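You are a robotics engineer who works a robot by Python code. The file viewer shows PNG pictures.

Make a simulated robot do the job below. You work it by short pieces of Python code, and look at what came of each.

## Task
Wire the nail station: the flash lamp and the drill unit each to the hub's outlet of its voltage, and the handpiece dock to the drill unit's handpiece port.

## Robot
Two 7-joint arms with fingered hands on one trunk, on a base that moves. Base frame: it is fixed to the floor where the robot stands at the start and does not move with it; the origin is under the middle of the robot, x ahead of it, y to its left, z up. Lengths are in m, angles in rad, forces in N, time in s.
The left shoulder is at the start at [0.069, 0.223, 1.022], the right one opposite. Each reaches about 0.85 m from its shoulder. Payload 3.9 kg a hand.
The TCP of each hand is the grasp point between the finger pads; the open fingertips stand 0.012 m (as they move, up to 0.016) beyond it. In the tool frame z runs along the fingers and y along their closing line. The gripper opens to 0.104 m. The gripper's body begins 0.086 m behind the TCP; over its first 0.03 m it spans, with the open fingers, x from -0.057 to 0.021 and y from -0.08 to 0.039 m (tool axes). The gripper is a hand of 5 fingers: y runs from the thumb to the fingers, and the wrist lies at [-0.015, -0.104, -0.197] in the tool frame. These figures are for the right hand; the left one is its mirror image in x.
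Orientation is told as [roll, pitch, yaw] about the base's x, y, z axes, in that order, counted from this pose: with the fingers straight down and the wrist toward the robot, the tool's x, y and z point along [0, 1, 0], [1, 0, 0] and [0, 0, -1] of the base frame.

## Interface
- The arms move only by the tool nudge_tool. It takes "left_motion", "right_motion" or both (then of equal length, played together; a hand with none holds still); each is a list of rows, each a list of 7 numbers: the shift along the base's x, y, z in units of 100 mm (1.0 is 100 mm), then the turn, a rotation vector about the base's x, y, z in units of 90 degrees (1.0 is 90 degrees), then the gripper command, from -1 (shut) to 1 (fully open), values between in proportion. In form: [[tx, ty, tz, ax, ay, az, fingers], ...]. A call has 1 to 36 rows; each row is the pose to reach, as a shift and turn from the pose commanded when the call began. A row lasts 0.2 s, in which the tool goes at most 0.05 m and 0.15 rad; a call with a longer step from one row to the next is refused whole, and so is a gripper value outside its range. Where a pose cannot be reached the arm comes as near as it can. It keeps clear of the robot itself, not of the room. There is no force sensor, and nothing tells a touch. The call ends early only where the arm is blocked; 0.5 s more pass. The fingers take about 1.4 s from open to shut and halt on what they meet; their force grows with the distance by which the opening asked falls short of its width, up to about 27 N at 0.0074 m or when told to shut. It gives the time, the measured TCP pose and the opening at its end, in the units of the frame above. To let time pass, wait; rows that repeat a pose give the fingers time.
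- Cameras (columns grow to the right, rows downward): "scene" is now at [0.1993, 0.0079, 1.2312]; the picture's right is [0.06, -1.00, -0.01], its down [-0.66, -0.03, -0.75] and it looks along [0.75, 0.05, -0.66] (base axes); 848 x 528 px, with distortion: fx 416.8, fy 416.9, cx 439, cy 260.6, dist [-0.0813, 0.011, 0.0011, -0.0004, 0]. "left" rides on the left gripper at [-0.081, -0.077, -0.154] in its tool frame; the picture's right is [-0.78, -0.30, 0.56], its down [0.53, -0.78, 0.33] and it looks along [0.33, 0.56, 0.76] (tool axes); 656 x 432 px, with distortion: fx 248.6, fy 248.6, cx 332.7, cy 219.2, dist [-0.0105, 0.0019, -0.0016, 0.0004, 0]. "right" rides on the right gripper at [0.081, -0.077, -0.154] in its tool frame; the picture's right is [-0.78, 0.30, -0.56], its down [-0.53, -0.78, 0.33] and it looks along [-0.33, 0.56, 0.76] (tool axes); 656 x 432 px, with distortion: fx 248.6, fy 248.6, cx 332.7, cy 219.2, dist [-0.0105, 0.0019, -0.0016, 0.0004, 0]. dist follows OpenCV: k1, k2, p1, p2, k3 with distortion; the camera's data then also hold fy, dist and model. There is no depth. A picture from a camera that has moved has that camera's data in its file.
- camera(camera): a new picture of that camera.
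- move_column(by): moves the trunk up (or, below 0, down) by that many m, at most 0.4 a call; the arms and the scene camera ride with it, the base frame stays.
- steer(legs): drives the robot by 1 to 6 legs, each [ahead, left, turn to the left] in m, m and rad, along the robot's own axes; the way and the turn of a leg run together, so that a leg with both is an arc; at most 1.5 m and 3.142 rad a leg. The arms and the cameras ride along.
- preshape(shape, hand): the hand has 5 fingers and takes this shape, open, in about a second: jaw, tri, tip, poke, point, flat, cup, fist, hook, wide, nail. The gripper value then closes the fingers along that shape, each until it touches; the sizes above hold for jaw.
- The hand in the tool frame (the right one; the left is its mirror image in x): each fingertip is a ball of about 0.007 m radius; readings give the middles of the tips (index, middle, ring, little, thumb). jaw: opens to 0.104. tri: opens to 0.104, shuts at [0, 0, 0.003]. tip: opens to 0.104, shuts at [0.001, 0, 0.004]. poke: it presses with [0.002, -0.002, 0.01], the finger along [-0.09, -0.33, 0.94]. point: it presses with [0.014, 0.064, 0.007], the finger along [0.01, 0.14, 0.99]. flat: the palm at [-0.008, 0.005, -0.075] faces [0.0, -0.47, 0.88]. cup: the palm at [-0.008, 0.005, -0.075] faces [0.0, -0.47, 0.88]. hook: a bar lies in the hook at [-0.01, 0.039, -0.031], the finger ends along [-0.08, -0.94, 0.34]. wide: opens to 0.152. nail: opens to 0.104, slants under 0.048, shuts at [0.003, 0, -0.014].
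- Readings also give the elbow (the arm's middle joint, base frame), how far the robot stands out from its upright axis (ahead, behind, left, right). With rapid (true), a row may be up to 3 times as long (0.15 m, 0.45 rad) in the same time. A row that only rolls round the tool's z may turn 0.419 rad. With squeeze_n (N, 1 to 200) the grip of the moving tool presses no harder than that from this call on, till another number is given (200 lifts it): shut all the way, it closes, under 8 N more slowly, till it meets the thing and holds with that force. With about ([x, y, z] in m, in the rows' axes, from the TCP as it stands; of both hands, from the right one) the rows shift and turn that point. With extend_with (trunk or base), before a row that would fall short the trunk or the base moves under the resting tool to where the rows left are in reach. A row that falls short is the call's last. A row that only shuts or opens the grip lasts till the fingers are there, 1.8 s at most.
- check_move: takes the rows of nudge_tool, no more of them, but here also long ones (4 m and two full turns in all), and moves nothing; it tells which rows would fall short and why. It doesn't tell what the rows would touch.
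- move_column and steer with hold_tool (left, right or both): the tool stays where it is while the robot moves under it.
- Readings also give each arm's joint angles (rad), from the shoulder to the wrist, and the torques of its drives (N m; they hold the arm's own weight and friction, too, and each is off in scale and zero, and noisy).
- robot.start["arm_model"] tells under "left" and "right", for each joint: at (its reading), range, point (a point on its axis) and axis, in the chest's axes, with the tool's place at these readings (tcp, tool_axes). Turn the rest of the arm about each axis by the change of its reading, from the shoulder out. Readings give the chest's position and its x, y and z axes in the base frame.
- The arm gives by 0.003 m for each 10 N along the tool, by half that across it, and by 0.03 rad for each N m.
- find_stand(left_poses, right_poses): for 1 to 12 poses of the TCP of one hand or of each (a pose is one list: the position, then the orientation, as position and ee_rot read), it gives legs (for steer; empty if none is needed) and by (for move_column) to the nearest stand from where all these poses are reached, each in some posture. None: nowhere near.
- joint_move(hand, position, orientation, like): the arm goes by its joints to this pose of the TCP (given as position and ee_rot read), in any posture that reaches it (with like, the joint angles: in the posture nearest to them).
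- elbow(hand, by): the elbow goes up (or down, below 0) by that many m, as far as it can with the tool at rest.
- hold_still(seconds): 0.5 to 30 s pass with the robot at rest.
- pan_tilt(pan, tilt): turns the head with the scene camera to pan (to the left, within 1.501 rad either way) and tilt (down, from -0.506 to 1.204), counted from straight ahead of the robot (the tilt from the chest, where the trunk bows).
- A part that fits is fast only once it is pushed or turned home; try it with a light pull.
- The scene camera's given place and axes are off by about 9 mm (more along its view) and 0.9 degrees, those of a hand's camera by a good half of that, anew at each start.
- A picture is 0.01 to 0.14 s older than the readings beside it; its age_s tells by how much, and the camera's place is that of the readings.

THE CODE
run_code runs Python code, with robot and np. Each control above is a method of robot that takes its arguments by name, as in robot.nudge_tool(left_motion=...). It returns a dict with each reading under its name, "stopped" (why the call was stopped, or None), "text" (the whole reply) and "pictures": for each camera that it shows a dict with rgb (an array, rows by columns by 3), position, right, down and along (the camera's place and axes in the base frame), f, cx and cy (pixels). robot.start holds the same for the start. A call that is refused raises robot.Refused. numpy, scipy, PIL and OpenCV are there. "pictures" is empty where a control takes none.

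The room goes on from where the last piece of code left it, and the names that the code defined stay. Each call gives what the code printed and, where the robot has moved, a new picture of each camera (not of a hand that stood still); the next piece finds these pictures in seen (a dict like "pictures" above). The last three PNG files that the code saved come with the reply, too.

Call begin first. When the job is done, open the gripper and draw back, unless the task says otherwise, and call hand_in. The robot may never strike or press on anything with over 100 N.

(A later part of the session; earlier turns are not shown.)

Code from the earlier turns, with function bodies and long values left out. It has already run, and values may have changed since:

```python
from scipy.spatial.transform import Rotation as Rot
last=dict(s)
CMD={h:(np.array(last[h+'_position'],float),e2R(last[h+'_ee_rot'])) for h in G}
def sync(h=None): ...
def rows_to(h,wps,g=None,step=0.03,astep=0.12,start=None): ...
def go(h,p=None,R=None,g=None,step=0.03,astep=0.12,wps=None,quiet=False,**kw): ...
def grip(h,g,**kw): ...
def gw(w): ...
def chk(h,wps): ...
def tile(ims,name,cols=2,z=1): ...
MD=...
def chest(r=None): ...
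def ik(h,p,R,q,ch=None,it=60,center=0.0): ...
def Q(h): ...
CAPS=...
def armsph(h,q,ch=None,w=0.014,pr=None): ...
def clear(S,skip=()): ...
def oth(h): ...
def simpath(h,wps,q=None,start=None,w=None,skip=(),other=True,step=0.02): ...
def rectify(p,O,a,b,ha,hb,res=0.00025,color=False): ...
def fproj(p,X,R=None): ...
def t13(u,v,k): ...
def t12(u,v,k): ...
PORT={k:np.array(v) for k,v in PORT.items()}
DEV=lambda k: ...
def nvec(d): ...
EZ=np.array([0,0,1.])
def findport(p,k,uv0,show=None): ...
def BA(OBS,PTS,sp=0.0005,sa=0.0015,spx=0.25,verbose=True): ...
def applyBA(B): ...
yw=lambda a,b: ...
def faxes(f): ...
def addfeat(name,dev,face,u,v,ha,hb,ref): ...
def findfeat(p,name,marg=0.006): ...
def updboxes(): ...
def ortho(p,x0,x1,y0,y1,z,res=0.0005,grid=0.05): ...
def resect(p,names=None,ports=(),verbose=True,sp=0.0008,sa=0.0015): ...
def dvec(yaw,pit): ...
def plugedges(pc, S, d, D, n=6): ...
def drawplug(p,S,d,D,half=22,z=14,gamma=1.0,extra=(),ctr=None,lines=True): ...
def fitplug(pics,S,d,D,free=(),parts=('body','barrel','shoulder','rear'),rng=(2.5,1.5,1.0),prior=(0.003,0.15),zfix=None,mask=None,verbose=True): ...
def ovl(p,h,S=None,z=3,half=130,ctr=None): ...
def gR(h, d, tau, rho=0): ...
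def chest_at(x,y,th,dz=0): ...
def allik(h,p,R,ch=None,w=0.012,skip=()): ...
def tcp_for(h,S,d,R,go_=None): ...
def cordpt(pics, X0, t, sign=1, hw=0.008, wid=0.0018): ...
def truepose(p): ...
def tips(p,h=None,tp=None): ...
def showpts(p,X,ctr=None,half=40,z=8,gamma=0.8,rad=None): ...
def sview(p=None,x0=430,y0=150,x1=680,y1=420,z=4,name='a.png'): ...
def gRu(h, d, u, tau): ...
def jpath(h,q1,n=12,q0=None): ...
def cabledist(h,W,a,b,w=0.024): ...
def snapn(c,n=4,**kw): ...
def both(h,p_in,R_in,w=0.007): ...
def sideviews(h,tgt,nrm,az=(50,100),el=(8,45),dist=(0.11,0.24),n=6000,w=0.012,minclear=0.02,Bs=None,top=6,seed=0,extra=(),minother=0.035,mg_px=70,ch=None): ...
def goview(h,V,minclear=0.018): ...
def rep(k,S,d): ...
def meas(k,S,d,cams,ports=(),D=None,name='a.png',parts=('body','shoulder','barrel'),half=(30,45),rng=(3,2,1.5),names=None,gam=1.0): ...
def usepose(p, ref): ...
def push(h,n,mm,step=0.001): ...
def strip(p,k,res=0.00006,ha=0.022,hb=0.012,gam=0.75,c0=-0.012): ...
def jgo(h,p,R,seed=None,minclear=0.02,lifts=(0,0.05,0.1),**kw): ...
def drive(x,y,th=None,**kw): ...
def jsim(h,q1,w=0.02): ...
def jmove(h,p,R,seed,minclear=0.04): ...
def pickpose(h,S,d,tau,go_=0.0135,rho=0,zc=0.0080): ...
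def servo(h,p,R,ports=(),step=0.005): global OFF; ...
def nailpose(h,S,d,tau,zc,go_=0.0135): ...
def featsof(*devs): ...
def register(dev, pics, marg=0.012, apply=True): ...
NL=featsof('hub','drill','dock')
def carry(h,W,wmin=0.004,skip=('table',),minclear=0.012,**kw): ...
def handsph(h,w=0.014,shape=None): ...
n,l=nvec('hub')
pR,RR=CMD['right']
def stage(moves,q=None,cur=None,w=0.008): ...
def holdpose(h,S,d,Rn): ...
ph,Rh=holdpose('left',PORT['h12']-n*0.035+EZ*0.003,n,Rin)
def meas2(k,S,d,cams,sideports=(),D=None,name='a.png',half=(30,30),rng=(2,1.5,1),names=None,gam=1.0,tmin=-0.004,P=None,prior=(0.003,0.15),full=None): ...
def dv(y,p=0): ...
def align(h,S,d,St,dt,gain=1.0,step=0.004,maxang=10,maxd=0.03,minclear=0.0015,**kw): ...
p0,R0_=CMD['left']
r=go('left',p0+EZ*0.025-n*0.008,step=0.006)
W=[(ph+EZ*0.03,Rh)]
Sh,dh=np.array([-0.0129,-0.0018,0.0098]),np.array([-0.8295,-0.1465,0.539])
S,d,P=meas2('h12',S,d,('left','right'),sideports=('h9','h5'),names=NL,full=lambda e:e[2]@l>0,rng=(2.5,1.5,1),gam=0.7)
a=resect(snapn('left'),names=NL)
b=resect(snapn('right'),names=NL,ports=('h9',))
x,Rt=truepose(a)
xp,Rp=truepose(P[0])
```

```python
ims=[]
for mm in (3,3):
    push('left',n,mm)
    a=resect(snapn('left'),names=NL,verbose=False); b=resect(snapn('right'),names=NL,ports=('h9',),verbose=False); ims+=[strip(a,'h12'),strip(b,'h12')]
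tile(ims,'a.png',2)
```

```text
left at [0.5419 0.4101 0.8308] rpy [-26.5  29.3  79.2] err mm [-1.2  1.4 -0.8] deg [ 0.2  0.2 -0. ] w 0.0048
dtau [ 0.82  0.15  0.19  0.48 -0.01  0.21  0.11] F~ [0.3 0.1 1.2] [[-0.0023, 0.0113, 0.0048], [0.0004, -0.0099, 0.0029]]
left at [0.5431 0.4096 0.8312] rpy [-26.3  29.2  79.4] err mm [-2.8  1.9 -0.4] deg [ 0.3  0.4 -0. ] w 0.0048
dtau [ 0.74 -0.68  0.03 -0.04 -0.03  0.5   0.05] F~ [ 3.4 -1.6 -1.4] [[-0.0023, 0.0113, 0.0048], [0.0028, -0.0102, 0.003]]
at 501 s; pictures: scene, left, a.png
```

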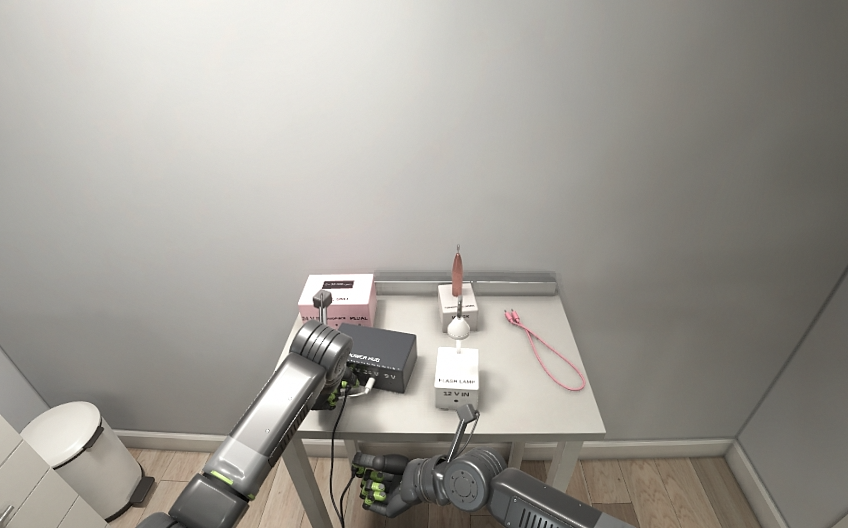

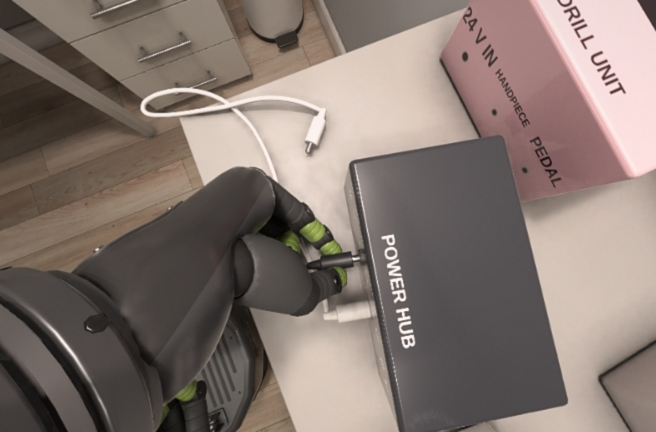

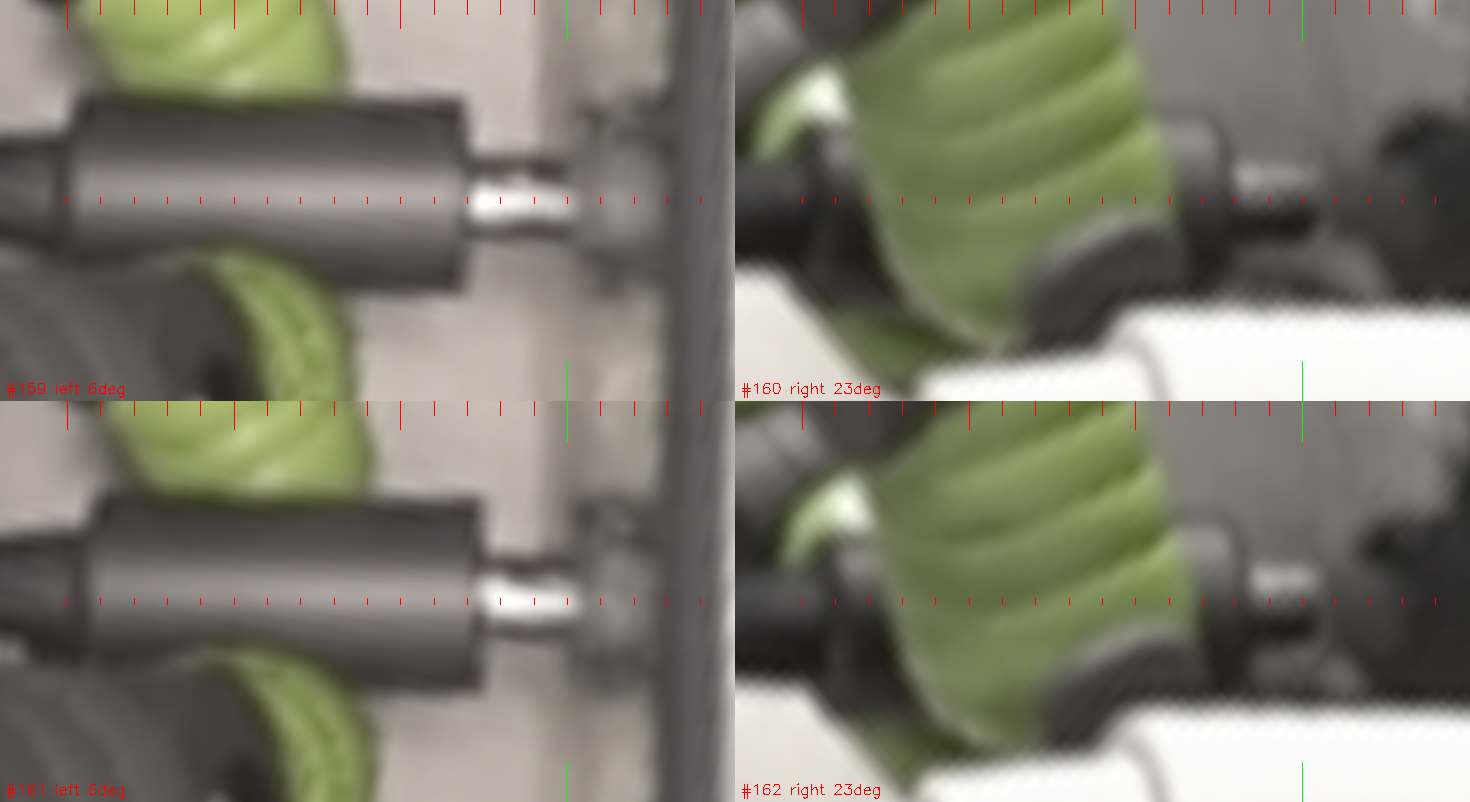

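```python
ims=[]
def look2(k,h='left',ports=(),names=None):
    a=resect(snapn(h),names=names,verbose=False); b=resect(snapn(oth(h)),names=names,ports=ports,verbose=False); return [strip(a,k),strip(b,k)]
for mm in (2,2):
    push('left',n,mm); ims+=look2('h12',ports=('h9',),names=NL)
tile(ims,'a.png',2)
```

```text
left at [0.5431 0.41   0.83  ] rpy [-26.2  29.2  79.4] err mm [-4.7  3.  -1.6] deg [ 0.3  0.5 -0.1] w 0.0053
dtau [ 1.18 -0.14  0.22  0.35 -0.13  0.32 -0.04] F~ [ 1.8 -0.5  0.6] [[-0.0023, 0.0113, 0.0048], [0.0028, -0.0102, 0.003]]
left at [0.5458 0.4096 0.8313] rpy [-26.2  29.2  79.5] err mm [-3.9  3.3 -0.3] deg [0.3 0.5 0. ] w 0.0053
dtau [ 0.78  0.25 -0.01 -0.01 -0.1   0.34  0.1 ] F~ [ 2.4 -0.2 -0.5] [[-0.0023, 0.0113, 0.0048], [0.002, -0.0089, 0.0014]]
at 503 s; pictures: scene, a.png
```

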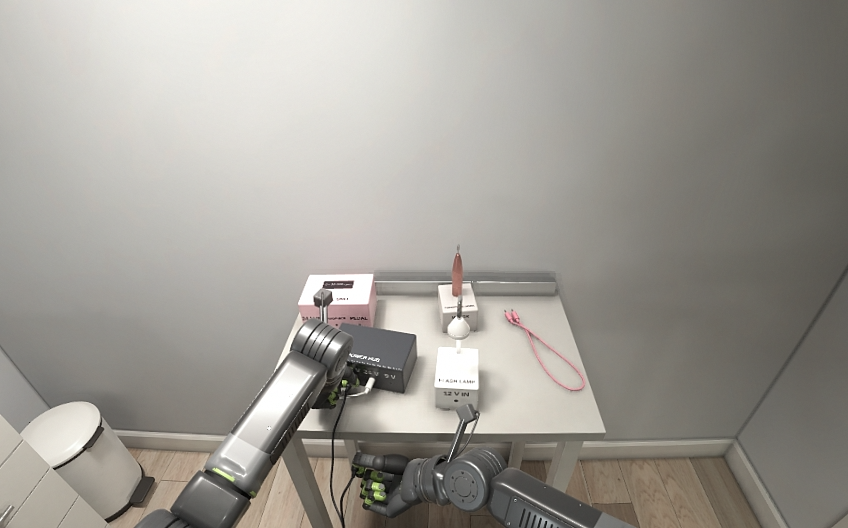

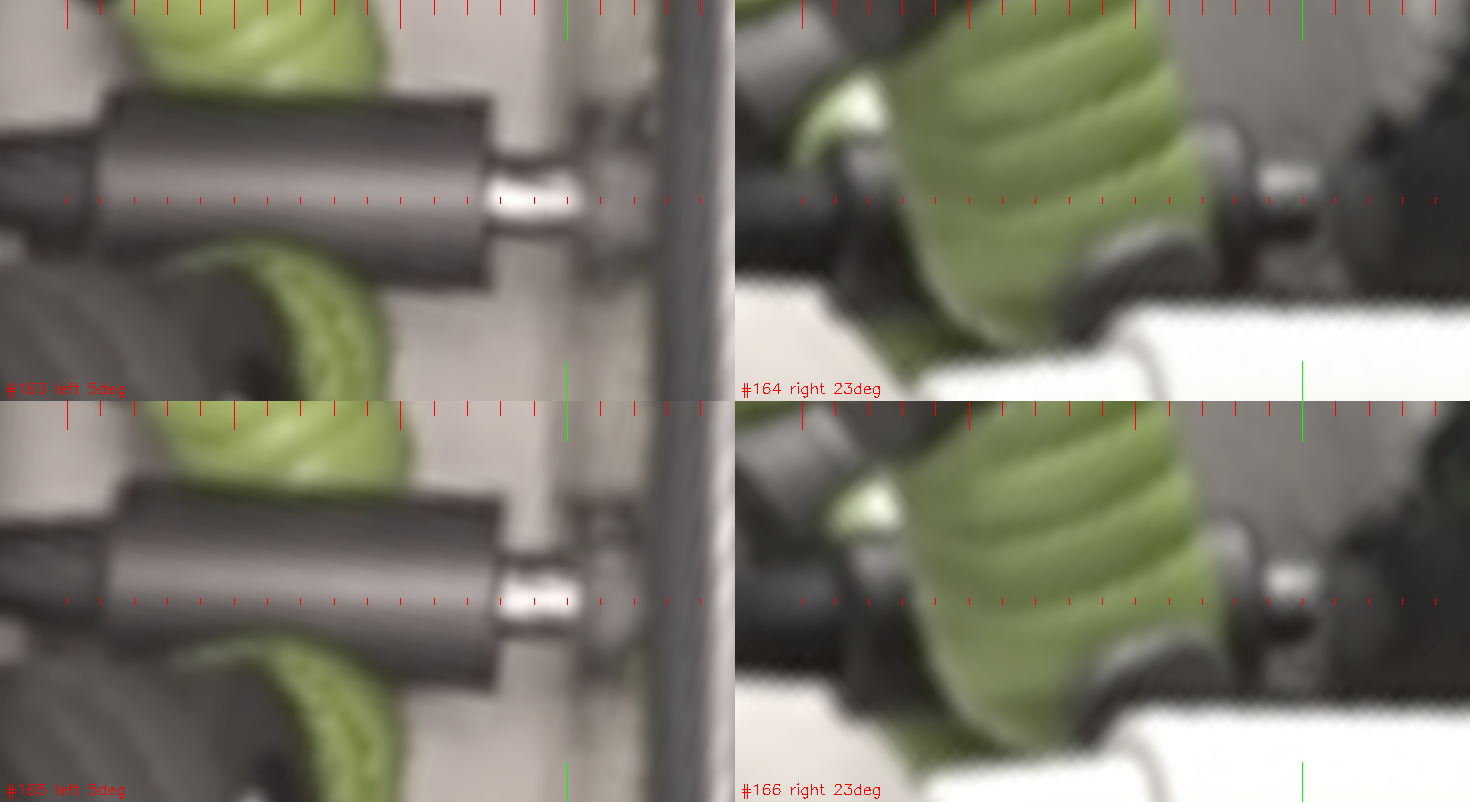

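```python
ims=[]
push('left',-l,1.5); ims+=look2('h12',ports=('h9',),names=NL)
push('left',n,1); ims+=look2('h12',ports=('h9',),names=NL)
tile(ims,'a.png',2)
```

```text
left at [0.5473 0.4073 0.8302] rpy [-26.4  29.3  79.4] err mm [-1.8  2.4 -1.4] deg [ 0.2  0.3 -0. ] w 0.0053
dtau [-1.26 -0.23 -0.24 -0.36  0.03 -0.46  0.01] F~ [-2.2  0.2 -0.5] [[-0.0023, 0.0113, 0.0048], [0.0006, -0.0103, 0.003]]
left at [0.5473 0.4071 0.8301] rpy [-26.4  29.3  79.4] err mm [-2.8  2.6 -1.5] deg [ 0.2  0.3 -0. ] w 0.0053
dtau [ 0.16  0.13 -0.22  0.52  0.06 -0.01 -0.04] F~ [-1.7  0.4  1.5] [[-0.0023, 0.0113, 0.0048], [0.0006, -0.0103, 0.003]]
at 504 s; pictures: scene, a.png
```

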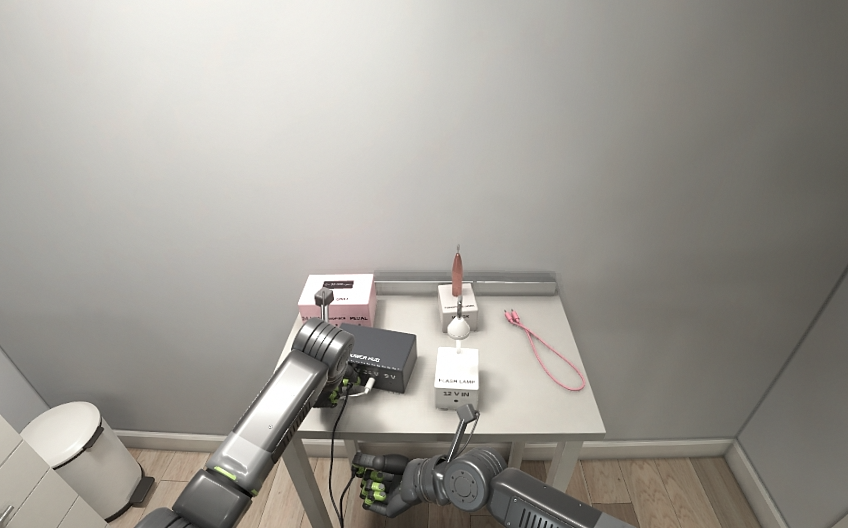

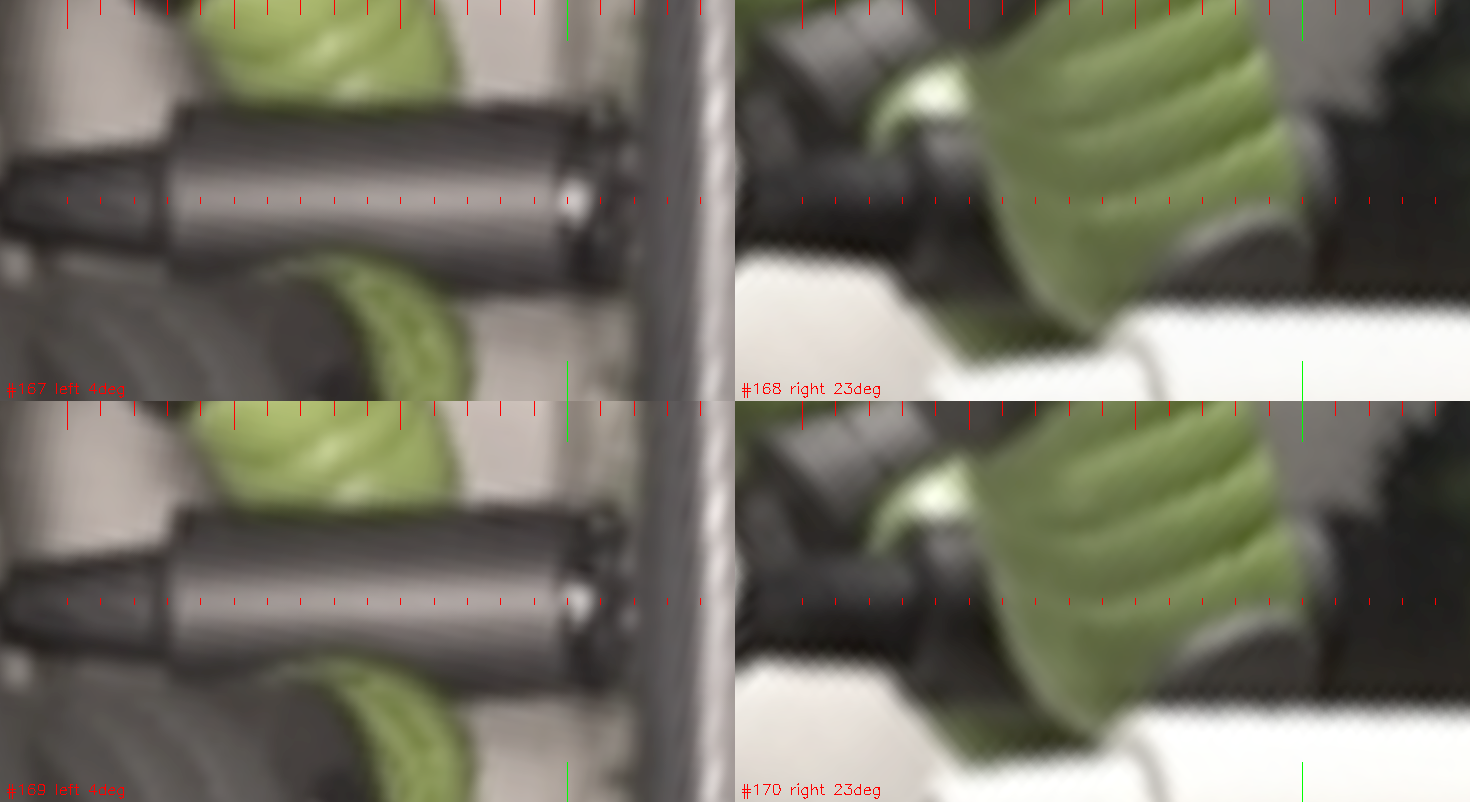

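```python
push('left',n,2)
a=resect(snapn('left'),names=NL); b=resect(snapn('right'),names=NL,ports=('h9',))
tile([strip(a,'h12'),strip(b,'h12'),strip(a,'h24',gam=1.5),strip(b,'h24',gam=1.5)],'a.png',2)
```

```text
left at [0.5487 0.4074 0.8308] rpy [-26.3  29.3  79.4] err mm [-3.3  3.6 -0.8] deg [ 0.2  0.4 -0. ] w 0.0053
dtau [ 1.54 -0.3   0.65  0.05  0.01  0.59  0.04] F~ [ 4.3 -1.1 -0.6] [[-0.0023, 0.0113, 0.0048], [0.0006, -0.0103, 0.003]]
resect 171 left 6 max px 0.18 Td24 [-1.1 -0.4 -2.7] [0.02 0.1  0.02]
resect 172 right 3 max px 0.1 Th9 [-0.8 -0.  -1.4] [ 0.04 -0.08 -0.  ]
at 504 s; pictures: scene, a.png
```

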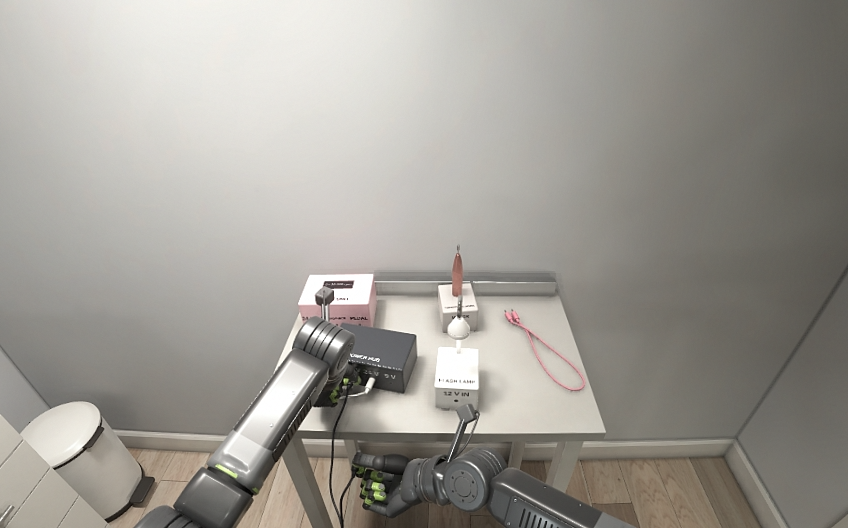

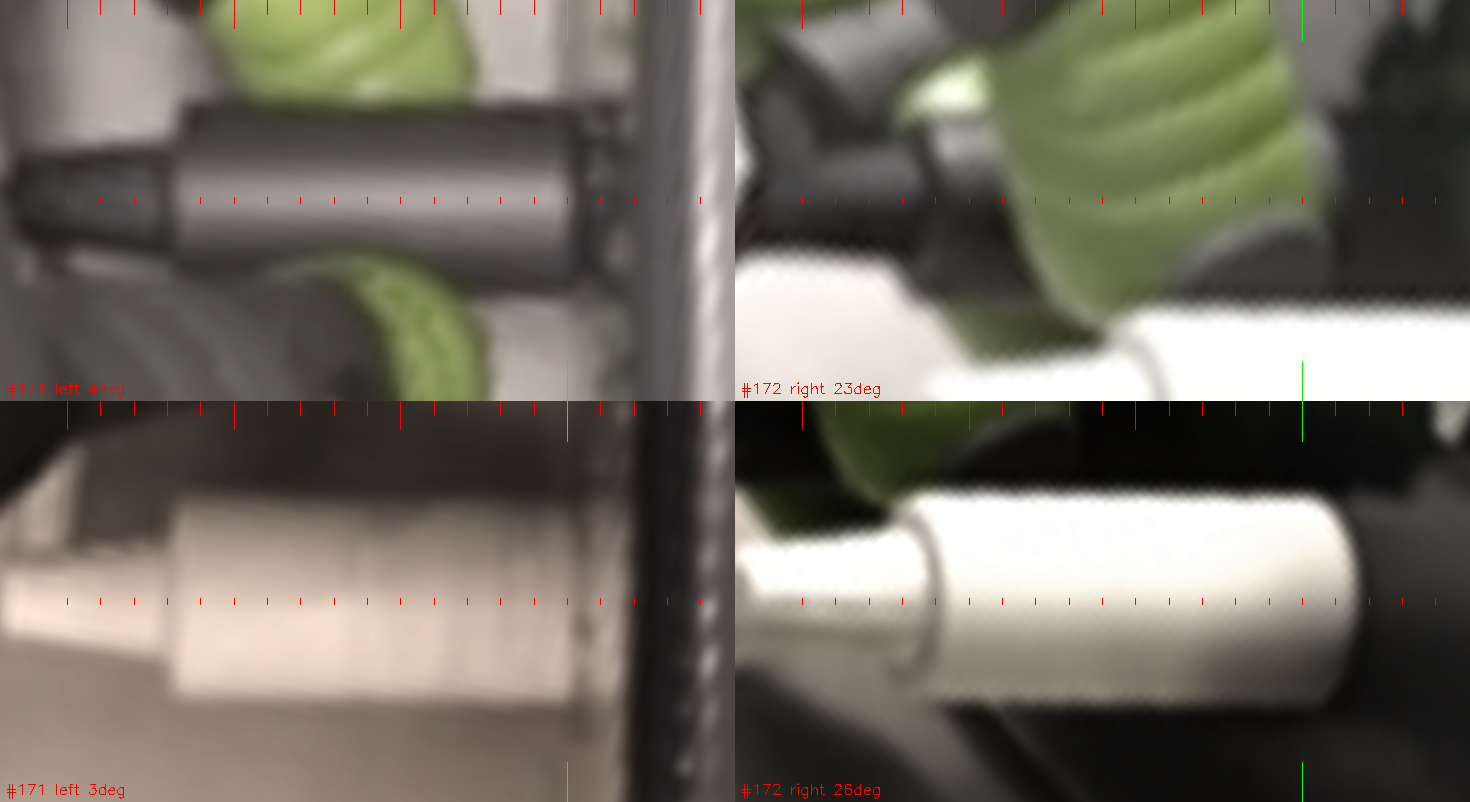

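```python
ims=[]
push('left',-n,4); push('left',-n,3); ims+=look2('h12',ports=('h9',),names=NL)
push('left',n,6); ims+=look2('h12',ports=('h9',),names=NL)
tile(ims,'a.png',2)
```

```text
left at [0.548  0.4067 0.8314] rpy [-26.5  29.3  79.3] err mm [-0.2  1.5 -0.2] deg [ 0.2  0.2 -0. ] w 0.0051
dtau [-4.17  0.2  -0.74 -0.46  0.39 -1.15 -0.12] F~ [-8.8  1.8 -0.1] [[-0.0023, 0.0113, 0.0048], [-0.0002, -0.0097, 0.0031]]
left at [0.5463 0.4072 0.8302] rpy [-26.7  29.3  79. ] err mm [ 0.9  0.9 -1.4] deg [ 0.2  0.  -0.2] w 0.0065
dtau [-0.67  0.33 -0.25 -0.75  0.16 -0.86 -0.12] F~ [-2.3  1.  -0. ] [[-0.0023, 0.0113, 0.0048], [-0.0009, -0.011, 0.0035]]
left at [0.5483 0.405  0.8305] rpy [-26.5  29.3  79.4] err mm [-2.7  0.8 -1.1] deg [0.2 0.2 0.1] w 0.0047
dtau [ 3.97 -0.64  0.32  1.57 -0.3   1.19  0.13] F~ [ 5.3 -1.9  2.6] [[-0.0006, 0.0113, 0.0055], [0.0008, -0.0097, 0.0033]]
at 508 s; pictures: scene, a.png
```

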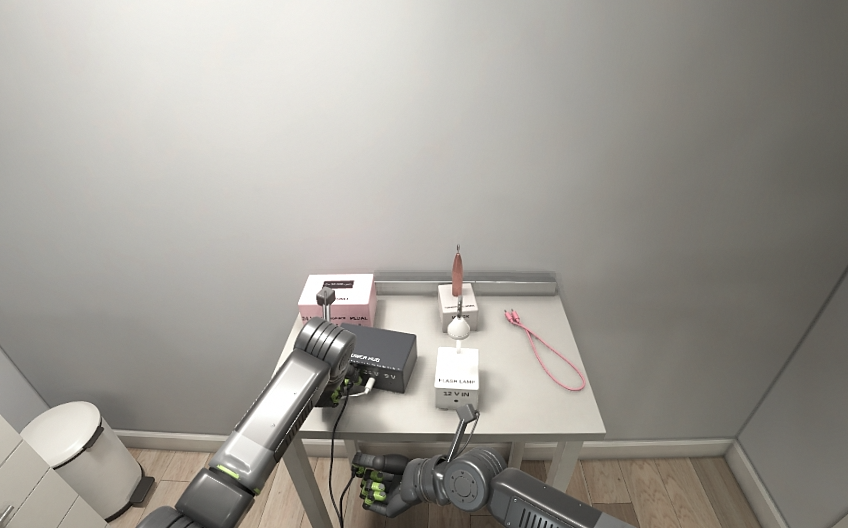

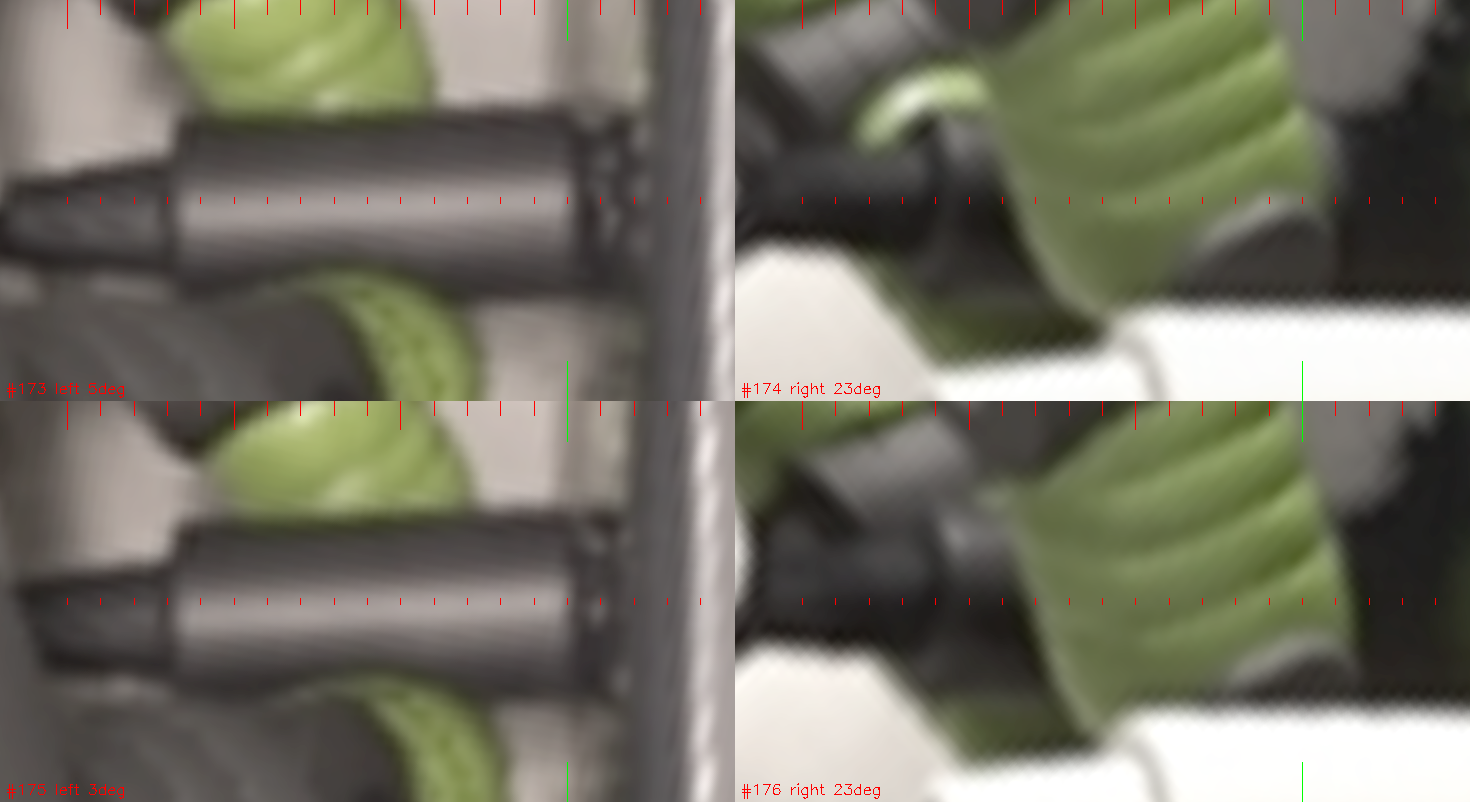

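```python
go('left',CMD['left'][0]-n*0.0035+l*0.001,step=0.002)
grip('left',gw(0.022))
print(type(CAPS), CAPS['plug_h24'])
CAPS['plug_h12']=tuple([PORT['h12']+(np.array(v)-PORT['h24']) if np.ndim(v) else v for v in CAPS['plug_h24']])
p,R=CMD['left']; W=[(p-R[:,2]*0.03,R),(p-R[:,2]*0.06+EZ*0.06,R)]
print(simpath('left',W,skip=('plug_h12',)))
go('left',wps=W[:1],step=0.008); go('left',wps=W[1:],step=0.02)
a=resect(snapn('left'),names=NL); b=resect(snapn('right'),names=NL,ports=('h9',))
tile([strip(a,'h12'),strip(b,'h12'),strip(a,'h24',gam=1.5),strip(b,'h24',gam=1.5)],'a.png',2)
```

```text
left at [0.5483 0.4055 0.832 ] rpy [-26.5  29.4  79.2] err mm [ 0.2 -0.8  0.4] deg [ 0.1  0.2 -0.1] w 0.0045
left at [0.5482 0.406  0.8323] rpy [-26.7  29.3  79.1] err mm [ 0.1 -0.3  0.7] deg [ 0.1  0.1 -0.1] w 0.0232
<class 'dict'> (array([0.5488, 0.3684, 0.8301]), array([0.5225, 0.378 , 0.8301]), 0.006)
{'q': array([ 0.6831,  0.242 , -0.3608,  1.5433,  0.177 , -1.7892,  2.0721]), 'err': np.float64(0.0), 'clear': (0.0099, 'hub', 12, 0), 'other': 0.099}
left at [0.5364 0.4213 0.8545] rpy [-26.7  29.5  79.1] err mm [-0.9 -0.5 -0.4] deg [-0.   0.1 -0.1] w 0.0226
left at [0.5261 0.4368 0.9377] rpy [-26.8  29.3  79.2] err mm [-0.4 -0.5 -0.5] deg [0.1 0.  0. ] w 0.0226
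resect 177 left 12 max px 0.18 TdrD [ 0.6 -0.2 -0.5] [ 0.17  0.03 -0.02]
resect 178 right 5 max px 0.08 h9 [-0.7  0.6 -0.9] [ 0.02 -0.1   0.02]
at 514 s; pictures: scene, left, a.png
```

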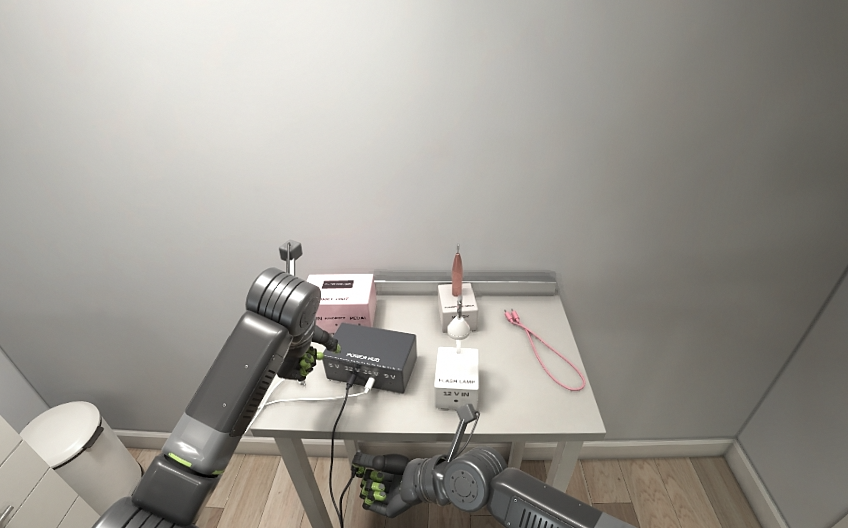

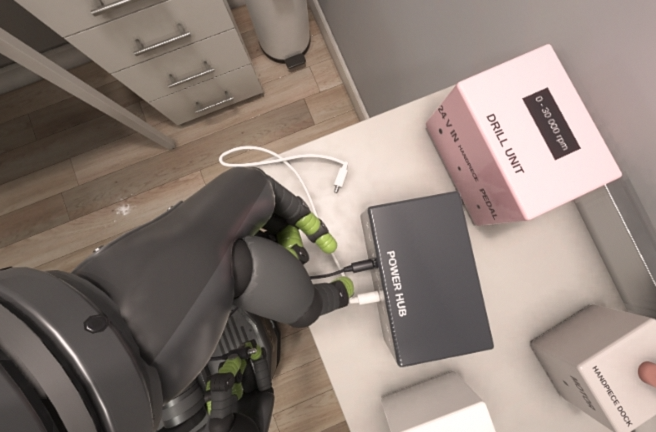

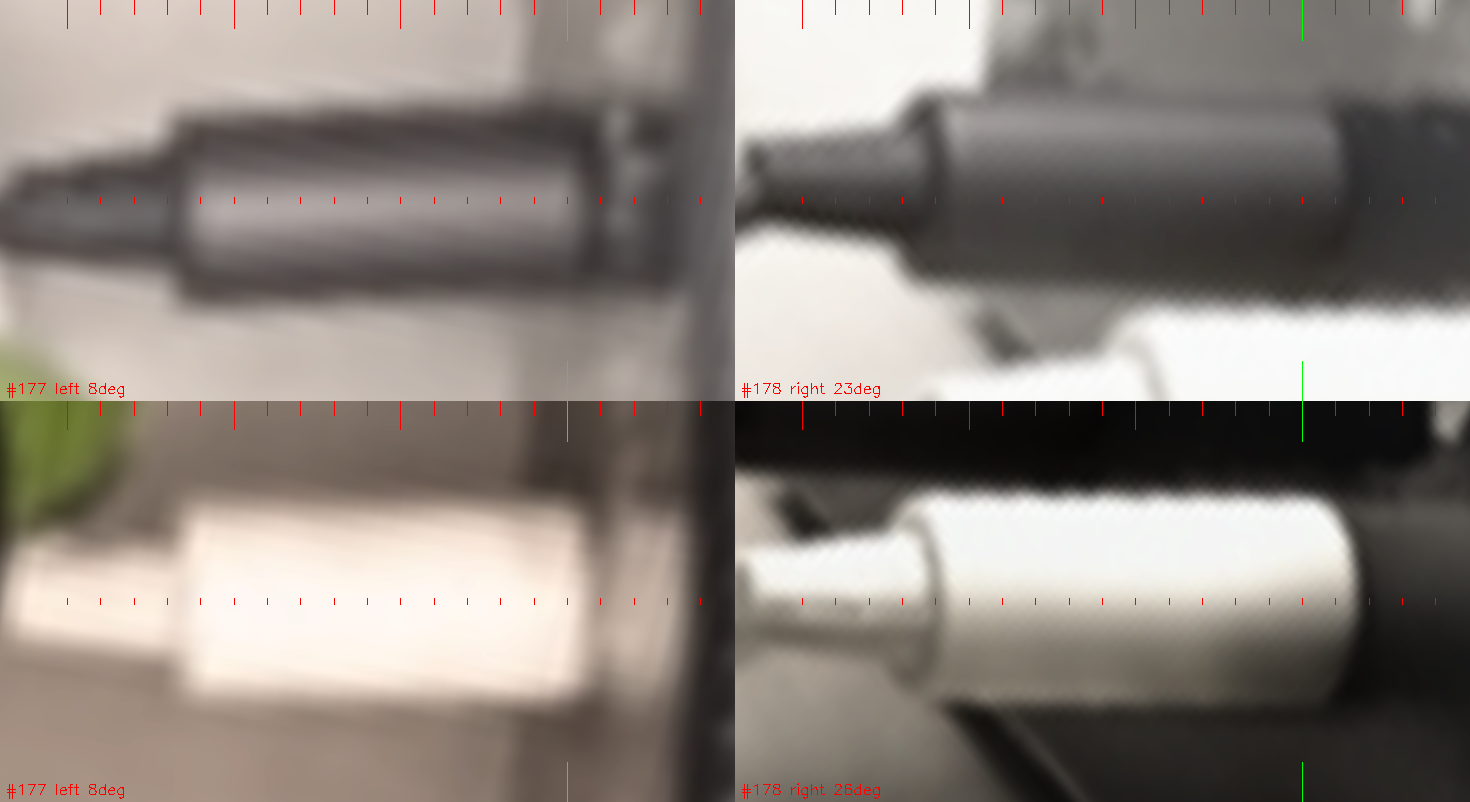

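```python
def chat(x,y,dz=0,th=None):
    c,R=chest(); bx,by,bt=last['robot x, y, heading']; th=bt if th is None else th; Rz=Rot.from_rotvec([0,0,th-bt]).as_matrix()
    return Rz@(c-[bx,by,0])+[x,y,dz],Rz@R
lo,hi=MD['right']['rng'].T
sh0=last['right_shape']; last['right_shape']='tip'
for k in('lamp','dock'):
  n,l=nvec(k)
  for st in [(-0.079,0.323,0),(-0.03,0.25,0),(0.03,0.25,0),(0.03,0.25,-0.1),(0.03,0.33,0),(0.1,0.25,0),(0.03,0.17,0)]:
    ch=chat(*st); s=f'{k} {st}: '
    for tau,rho in [(32,20),(32,35),(32,50),(40,20),(40,35),(40,50)]:
        R=gR('right',n,tau,rho); p=tcp_for('right',PORT[k],n,R,0.014); q,e=ik('right',p,R,Q('right'),ch,it=80,center=0.15)
        S=armsph('right',q,ch,0.008,(p,R)); c=clear(np.delete(S,[12,15],0)); s+=f"\n   {tau},{rho}: e{e:.3f} mg{np.minimum(q-lo,hi-q).min():.2f} {c} {q.round(1)}" if e<0.002 else ''
    print(s)
last['right_shape']=sh0
```

```text
lamp (-0.079, 0.323, 0): 
   32,20: e0.000 mg0.18 (0.0098, 'lamp', 13) [ 0.5 -0.2 -0.5  1.2 -0.5 -1.6  2.4]
   32,35: e0.000 mg0.23 (0.0098, 'lamp', 13) [ 0.5 -0.2 -0.4  1.4 -0.3 -1.5  2.4]
   32,50: e0.000 mg0.28 (0.0098, 'lamp', 13) [ 0.4 -0.1 -0.3  1.5 -0.  -1.4  2.4]
   40,20: e0.000 mg0.15 (0.0119, 'lamp', 13) [ 0.4 -0.2 -0.5  1.3 -0.6 -1.5  2.5]
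   40,35: e0.000 mg0.19 (0.0119, 'lamp', 13) [ 0.4 -0.2 -0.4  1.4 -0.4 -1.4  2.5]
   40,50: e0.000 mg0.23 (0.0119, 'lamp', 13) [ 0.3 -0.2 -0.3  1.5 -0.2 -1.3  2.4]
lamp (-0.03, 0.25, 0): 
   32,20: e0.000 mg0.08 (0.0098, 'lamp', 13) [ 0.4 -0.3 -0.6  1.3 -0.6 -1.7  2.5]
   32,35: e0.000 mg0.14 (0.0098, 'lamp', 13) [ 0.3 -0.3 -0.6  1.5 -0.4 -1.6  2.5]
   32,50: e0.000 mg0.19 (0.0098, 'lamp', 13) [ 0.3 -0.2 -0.5  1.6 -0.2 -1.5  2.5]
   40,20: e0.000 mg0.06 (0.0119, 'lamp', 13) [ 0.4 -0.3 -0.7  1.3 -0.7 -1.6  2.6]
   40,35: e0.000 mg0.11 (0.0119, 'lamp', 13) [ 0.3 -0.3 -0.6  1.5 -0.5 -1.5  2.6]
   40,50: e0.000 mg0.15 (0.0119, 'lamp', 13) [ 0.2 -0.3 -0.5  1.6 -0.3 -1.4  2.6]
lamp (0.03, 0.25, 0): 
   32,20: e0.000 mg0.07 (0.0098, 'lamp', 13) [ 0.2 -0.3 -0.6  1.5 -0.7 -1.7  2.4]
   32,35: e0.000 mg0.14 (0.0098, 'lamp', 13) [ 0.1 -0.3 -0.6  1.7 -0.5 -1.6  2.4]
   32,50: e0.000 mg0.20 (0.0098, 'lamp', 13) [ 0.1 -0.2 -0.5  1.8 -0.2 -1.5  2.4]
   40,20: e0.000 mg0.07 (0.0119, 'lamp', 13) [ 0.1 -0.3 -0.7  1.5 -0.8 -1.7  2.5]
   40,35: e0.000 mg0.12 (0.0119, 'lamp', 13) [ 0.1 -0.3 -0.6  1.7 -0.6 -1.5  2.6]
   40,50: e0.000 mg0.16 (0.0119, 'lamp', 13) [ 0.  -0.2 -0.5  1.8 -0.4 -1.4  2.5]
lamp (0.03, 0.25, -0.1): 
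   32,50: e0.000 mg0.14 (0.0098, 'lamp', 13) [ 0.2 -0.3 -0.5  2.  -0.3 -1.8  2.4]
   40,20: e0.000 mg0.00 (0.0119, 'lamp', 13) [ 0.2 -0.4 -0.7  1.7 -0.9 -1.9  2.3]
   40,35: e0.000 mg0.05 (0.0119, 'lamp', 13) [ 0.2 -0.4 -0.6  1.9 -0.7 -1.8  2.4]
   40,50: e0.000 mg0.11 (0.0119, 'lamp', 13) [ 0.1 -0.3 -0.5  2.  -0.4 -1.7  2.5]
lamp (0.03, 0.33, 0): 
   32,20: e0.000 mg0.17 (0.0098, 'lamp', 13) [ 0.1 -0.2 -0.5  1.7 -0.7 -1.7  2.2]
   32,35: e0.000 mg0.23 (0.0098, 'lamp', 13) [ 0.1 -0.2 -0.4  1.8 -0.4 -1.6  2.3]
   32,50: e0.000 mg0.30 (0.0098, 'lamp', 13) [ 0.1 -0.1 -0.3  1.9 -0.1 -1.5  2.3]
   40,20: e0.000 mg0.17 (0.0119, 'lamp', 13) [ 0.1 -0.2 -0.5  1.7 -0.8 -1.6  2.4]
   40,35: e0.000 mg0.21 (0.0119, 'lamp', 13) [ 0.  -0.2 -0.4  1.8 -0.5 -1.5  2.4]
   40,50: e0.000 mg0.25 (0.0119, 'lamp', 13) [-0.  -0.2 -0.3  1.9 -0.3 -1.4  2.4]
lamp (0.1, 0.25, 0): 
   32,20: e0.000 mg0.07 (0.0098, 'lamp', 13) [-0.  -0.3 -0.7  1.7 -0.9 -1.7  2.4]
   32,35: e0.000 mg0.14 (0.0098, 'lamp', 13) [-0.1 -0.3 -0.6  1.9 -0.6 -1.6  2.4]
   32,50: e0.000 mg0.21 (0.0098, 'lamp', 13) [-0.1 -0.2 -0.5  2.  -0.3 -1.5  2.4]
   40,20: e0.000 mg0.08 (0.0119, 'lamp', 13) [-0.1 -0.3 -0.7  1.7 -1.  -1.6  2.5]
   40,35: e0.000 mg0.13 (0.0119, 'lamp', 13) [-0.2 -0.3 -0.7  1.9 -0.7 -1.5  2.5]
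   40,50: e0.000 mg0.18 (0.0119, 'lamp', 13) [-0.2 -0.2 -0.6  2.  -0.5 -1.4  2.5]
lamp (0.03, 0.17, 0): 
   32,20: e0.000 mg0.00 (0.0098, 'lamp', 13) [ 0.4 -0.4 -0.9  1.3 -0.6 -1.8  2.7]
   32,35: e0.000 mg0.03 (0.0098, 'lamp', 13) [ 0.2 -0.4 -0.7  1.5 -0.5 -1.6  2.6]
   32,50: e0.000 mg0.10 (0.0098, 'lamp', 13) [ 0.1 -0.3 -0.6  1.6 -0.3 -1.5  2.6]
   40,20: e0.000 mg0.00 (0.0119, 'lamp', 13) [ 0.3 -0.4 -0.9  1.3 -0.7 -1.8  2.8]
   40,35: e0.000 mg0.01 (0.0119, 'lamp', 13) [ 0.1 -0.4 -0.7  1.5 -0.7 -1.6  2.7]
   40,50: e0.000 mg0.06 (0.0119, 'lamp', 13) [ 0.1 -0.3 -0.6  1.6 -0.5 -1.4  2.7]
dock (-0.079, 0.323, 0): 
dock (-0.03, 0.25, 0): 
   40,50: e0.000 mg0.12 (-0.0077, 'shade', 31) [ 1.1 -0.2 -0.9  0.2  0.7 -0.7  2.4]
dock (0.03, 0.25, 0): 
   32,20: e0.000 mg0.17 (-0.0488, 'arc', 31) [ 1.  -0.2 -0.9  0.6  0.  -1.3  2.5]
   32,35: e0.000 mg0.27 (-0.0372, 'arc', 31) [ 0.9 -0.1 -0.7  0.8  0.1 -1.2  2.4]
   32,50: e0.000 mg0.35 (0.0098, 'dock', 13) [ 0.8 -0.1 -0.6  0.9  0.4 -1.1  2.3]
   40,20: e0.000 mg0.15 (-0.0563, 'shade', 31) [ 0.8 -0.3 -0.7  0.7 -0.3 -1.3  2.6]
   40,35: e0.000 mg0.21 (-0.0465, 'shade', 31) [ 0.7 -0.2 -0.5  0.9 -0.2 -1.2  2.5]
   40,50: e0.000 mg0.26 (-0.0077, 'shade', 31) [ 0.7 -0.1 -0.4  1.   0.1 -1.1  2.4]
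dock (0.03, 0.25, -0.1): 
   32,20: e0.000 mg0.24 (-0.0488, 'arc', 31) [ 1.  -0.2 -0.8  0.9  0.1 -1.6  2.4]
   32,35: e0.000 mg0.32 (-0.0372, 'arc', 31) [ 1.  -0.1 -0.7  1.   0.2 -1.5  2.4]
   32,50: e0.000 mg0.38 (0.0098, 'dock', 13) [ 0.9 -0.  -0.6  1.1  0.4 -1.4  2.4]
   40,20: e0.000 mg0.19 (-0.0563, 'shade', 31) [ 0.9 -0.2 -0.7  1.  -0.2 -1.5  2.4]
   40,35: e0.000 mg0.24 (-0.0465, 'shade', 31) [ 0.8 -0.2 -0.5  1.1 -0.1 -1.5  2.4]
   40,50: e0.000 mg0.28 (-0.0077, 'shade', 31) [ 0.8 -0.1 -0.4  1.2  0.1 -1.4  2.4]
dock (0.03, 0.33, 0): 
   32,20: e0.000 mg0.33 (-0.0488, 'arc', 31) [ 0.9 -0.1 -0.7  0.8 -0.  -1.3  2.3]
   32,35: e0.000 mg0.41 (-0.0373, 'arc', 31) [ 0.8  0.  -0.6  0.9  0.2 -1.2  2.3]
   32,50: e0.000 mg0.51 (0.0098, 'dock', 13) [ 0.8  0.1 -0.6  0.9  0.5 -1.1  2.2]
   40,20: e0.000 mg0.28 (-0.0563, 'shade', 31) [ 0.7 -0.1 -0.5  0.9 -0.3 -1.3  2.4]
   40,35: e0.000 mg0.33 (-0.0465, 'shade', 31) [ 0.7 -0.1 -0.4  1.  -0.1 -1.2  2.3]
   40,50: e0.000 mg0.39 (-0.0078, 'shade', 31) [ 0.7 -0.  -0.4  1.   0.2 -1.1  2.3]
dock (0.1, 0.25, 0): 
   32,20: e0.000 mg0.22 (-0.0488, 'arc', 31) [ 0.6 -0.2 -0.7  1.1 -0.3 -1.5  2.4]
   32,35: e0.000 mg0.29 (-0.0373, 'arc', 31) [ 0.6 -0.1 -0.5  1.3 -0.1 -1.4  2.3]
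   32,50: e0.000 mg0.35 (0.0098, 'dock', 13) [ 0.5 -0.1 -0.4  1.3  0.2 -1.3  2.3]
   40,20: e0.000 mg0.19 (-0.0563, 'shade', 31) [ 0.5 -0.2 -0.6  1.2 -0.5 -1.4  2.4]
   40,35: e0.000 mg0.23 (-0.0465, 'shade', 31) [ 0.5 -0.2 -0.5  1.3 -0.3 -1.4  2.4]
   40,50: e0.000 mg0.28 (-0.0077, 'shade', 31) [ 0.4 -0.1 -0.4  1.4 -0.  -1.3  2.4]
dock (0.03, 0.17, 0): 
   32,35: e0.000 mg0.09 (-0.0372, 'arc', 31) [ 1.  -0.3 -0.9  0.5  0.2 -1.1  2.6]
   32,50: e0.000 mg0.20 (0.0098, 'dock', 13) [ 0.9 -0.2 -0.7  0.7  0.3 -1.1  2.5]
   40,35: e0.000 mg0.07 (-0.0465, 'shade', 31) [ 0.9 -0.3 -0.7  0.6 -0.1 -1.1  2.7]
   40,50: e0.000 mg0.13 (-0.0077, 'shade', 31) [ 0.8 -0.3 -0.5  0.8  0.  -1.   2.6]
at 514 s; pictures: none, as the robot has not moved
```

```python
n,l=nvec('lamp')
RP=gRu('left',EZ,dv(-80),10); R1=gR('left',dv(-100),20,0)
mv=[('left',[((0.50,0.50,1.02),CMD['left'][1]),((0.45,0.50,1.02),RP)]),
    ('right',[((0.36,0.36,0.9),CMD['right'][1]),((0.40,0.34,1.05),Rot.from_rotvec(Rot.from_matrix(RR@CMD['right'][1].T).as_rotvec()*0.6).as_matrix()@CMD['right'][1]),((0.44,0.37,1.18),RR)]),
    ('left',[((0.44,0.37,1.02),RP)]),
    ('right',[((0.43,0.29,1.15),RR)]),
    ('left',[((0.42,0.35,1.06),R1)]),
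    ('right',[((0.40,0.25,1.04),RR)]),
    ('right',[((0.36,0.16,1.04),RR)])]
q,cur=stage(mv)
sh0=last['right_shape']; last['right_shape']='tip'
for phi in(-60,-40,-20,0,20):
    uu=dv(phi); Rg=gRu('right',-EZ,uu,34); pg=tcp_for('right',np.array([0.41,0.31,0.90]),-EZ,Rg,0.014)
    Ri=gR('right',n,34,35); pi_=tcp_for('right',PORT['lamp'],n,Ri,0.014); print('phi',phi)
    stage([('right',[((0.33,0.2,0.95),Rg)]),('right',[(pg-uu*0.06,Rg),(pg,Rg)]),('right',[(pi_-n*0.06+EZ*0.03,Ri)])],q,cur)
last['right_shape']=sh0
```

```text
left [ 0.03  0.43  0.15  1.64  2.03 -0.7   0.18] 0.0 (0.0805, 'hub', 15, 0) 0.205 sep 0.226
right [ 0.62  0.07 -0.71  1.93  0.04 -0.78  1.85] 0.0 (0.0684, 'table', 13, 0) 0.101 sep 0.206
left [ 0.06  0.24 -0.06  1.76  1.68 -0.49  0.33] 0.0 (0.1366, 'hub', 21, 6) 0.207 sep 0.16
right [ 0.52  0.29 -0.62  2.02  0.22 -0.66  1.78] 0.0 (0.1167, 'arc', 21, 4) 0.063 sep 0.153
left [ 0.92  0.59 -0.71  1.99  0.82 -1.52  1.02] 0.0 (0.1426, 'shade', 15, 4) 0.201 sep 0.109
right [ 0.24  0.41 -0.57  1.96  0.26 -0.32  1.66] 0.0 (0.079, 'shade', 19, 6) 0.015 sep 0.104
right [ 0.11  0.72 -0.47  2.06  0.46 -0.16  1.67] 0.0 (0.0893, 'shade', 19, 0) 0.08 sep 0.2
phi -60
right [ 0.89  0.31 -1.51  2.06 -0.21 -1.88  0.36] 0.0 (0.1271, 'shade', 15, 5) 0.066 sep 0.207
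right [ 0.71 -0.1  -1.27  1.48 -0.46 -1.6   0.18] 0.0 (0.0952, 'lamp', 15, 11) -0.019 sep 0.149
right [ 0.27 -0.25 -0.41  1.67 -0.44 -1.64  2.32] 0.0 (0.0525, 'table', 15, 24) 0.002 sep 0.232
phi -40
right [ 0.83  0.53 -1.46  2.22 -0.2  -1.5   0.18] 0.0 (0.1275, 'shade', 15, 5) 0.112 sep 0.207
right [ 0.73  0.11 -1.32  1.71 -0.3  -1.35  0.05] 0.0 (0.0988, 'lamp', 15, 10) 0.028 sep 0.15
right [ 1.45  0.25 -2.02  1.67  0.89 -1.27 -2.61] 0.0 (0.0525, 'table', 15, 25) 0.056 sep 0.232
phi -20
right [ 0.92  0.76 -1.52  2.27 -0.08 -1.04  0.09] 0.0 (0.1281, 'shade', 15, 3) 0.134 sep 0.207
right [ 0.85  0.32 -1.41  1.83 -0.08 -1.02 -0.03] 0.0 (0.0974, 'lamp', 12, 9) 0.082 sep 0.15
right [ 1.47  0.23 -2.06  1.67  0.91 -1.24 -2.59] 0.0 (0.0525, 'table', 15, 23) 0.095 sep 0.232
phi 0
right [ 1.33  0.89 -1.92  2.21 -0.1  -0.52  0.23] 0.0 (0.1286, 'shade', 15, 3) 0.134 sep 0.207
right [ 1.14  0.48 -1.7   1.83  0.08 -0.57  0.02] 0.0 (0.0941, 'lamp', 12, 8) 0.109 sep 0.15
right [ 1.55  0.19 -2.17  1.67  0.97 -1.16 -2.53] 0.0 (0.0525, 'table', 15, 21) 0.095 sep 0.232
phi 20
right [ 1.48  0.92 -2.04  2.05 -1.23  0.02  1.28] 0.0 (0.129, 'shade', 15, 2) 0.134 sep 0.207
right [ 1.45  0.47 -2.05  1.7  -0.79 -0.08  1.01] 0.0 (0.0914, 'lamp', 12, 7) 0.121 sep 0.15
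right [ 1.49  0.23 -2.08  1.67 -2.22  1.22  0.56] 0.0 (0.0525, 'table', 15, 19) 0.085 sep 0.232
at 514 s; pictures: none, as the robot has not moved
```

```python
def mv1(h,W,minclear=0.015,**kw):
    W=[(np.array(p,float),R) for p,R in W]; r=simpath(h,W); t=chk(h,rows_to(h,W,step=0.1,astep=0.4)[:36])
    if r['err']>0.004 or r['clear'][0]<minclear or r['other']<0.025 or not t.startswith('every row'): print('NOT MOVED',r,t[:300]); return False
    rr=go(h,wps=W,**kw); return not rr['stopped']
def mid(Ra,Rb,t): return Rot.from_rotvec(Rot.from_matrix(Rb@Ra.T).as_rotvec()*t).as_matrix()@Ra
ok=mv1('left',mv[0][1]); print(Q('left'))
ok=ok and carry('right',[(np.array(p),R) for p,R in mv[1][1][:2]]+[(np.array([0.43,0.36,1.15]),RR)],step=0.015,astep=0.08)
```

```text
left at [0.4502 0.5007 1.0192] rpy [-100.    -0.1   10.1] err mm [ 0.2  0.7 -0.8] deg [-0.  -0.1  0.1] w 0.0226
[ 0.03   0.41   0.162  1.649  2.005 -0.71   0.188]
right at [0.3587 0.3623 0.9006] rpy [119.4  81.4  10.9] err mm [-1.3  2.3  0.6] deg [-0.3 -0.2 -0.1] w 0.0071
right at [0.3992 0.3417 1.0501] rpy [ 87.8  29.  -22.1] err mm [-0.8  1.7  0.1] deg [-0.2 -0.2 -0. ] w 0.0071
right at [0.4282 0.3626 1.15  ] rpy [ 86.2  -6.8 -25.1] err mm [-1.8  2.6  0. ] deg [-0.3 -0.2 -0.1] w 0.0071
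at 525 s; pictures: scene, right, left
```

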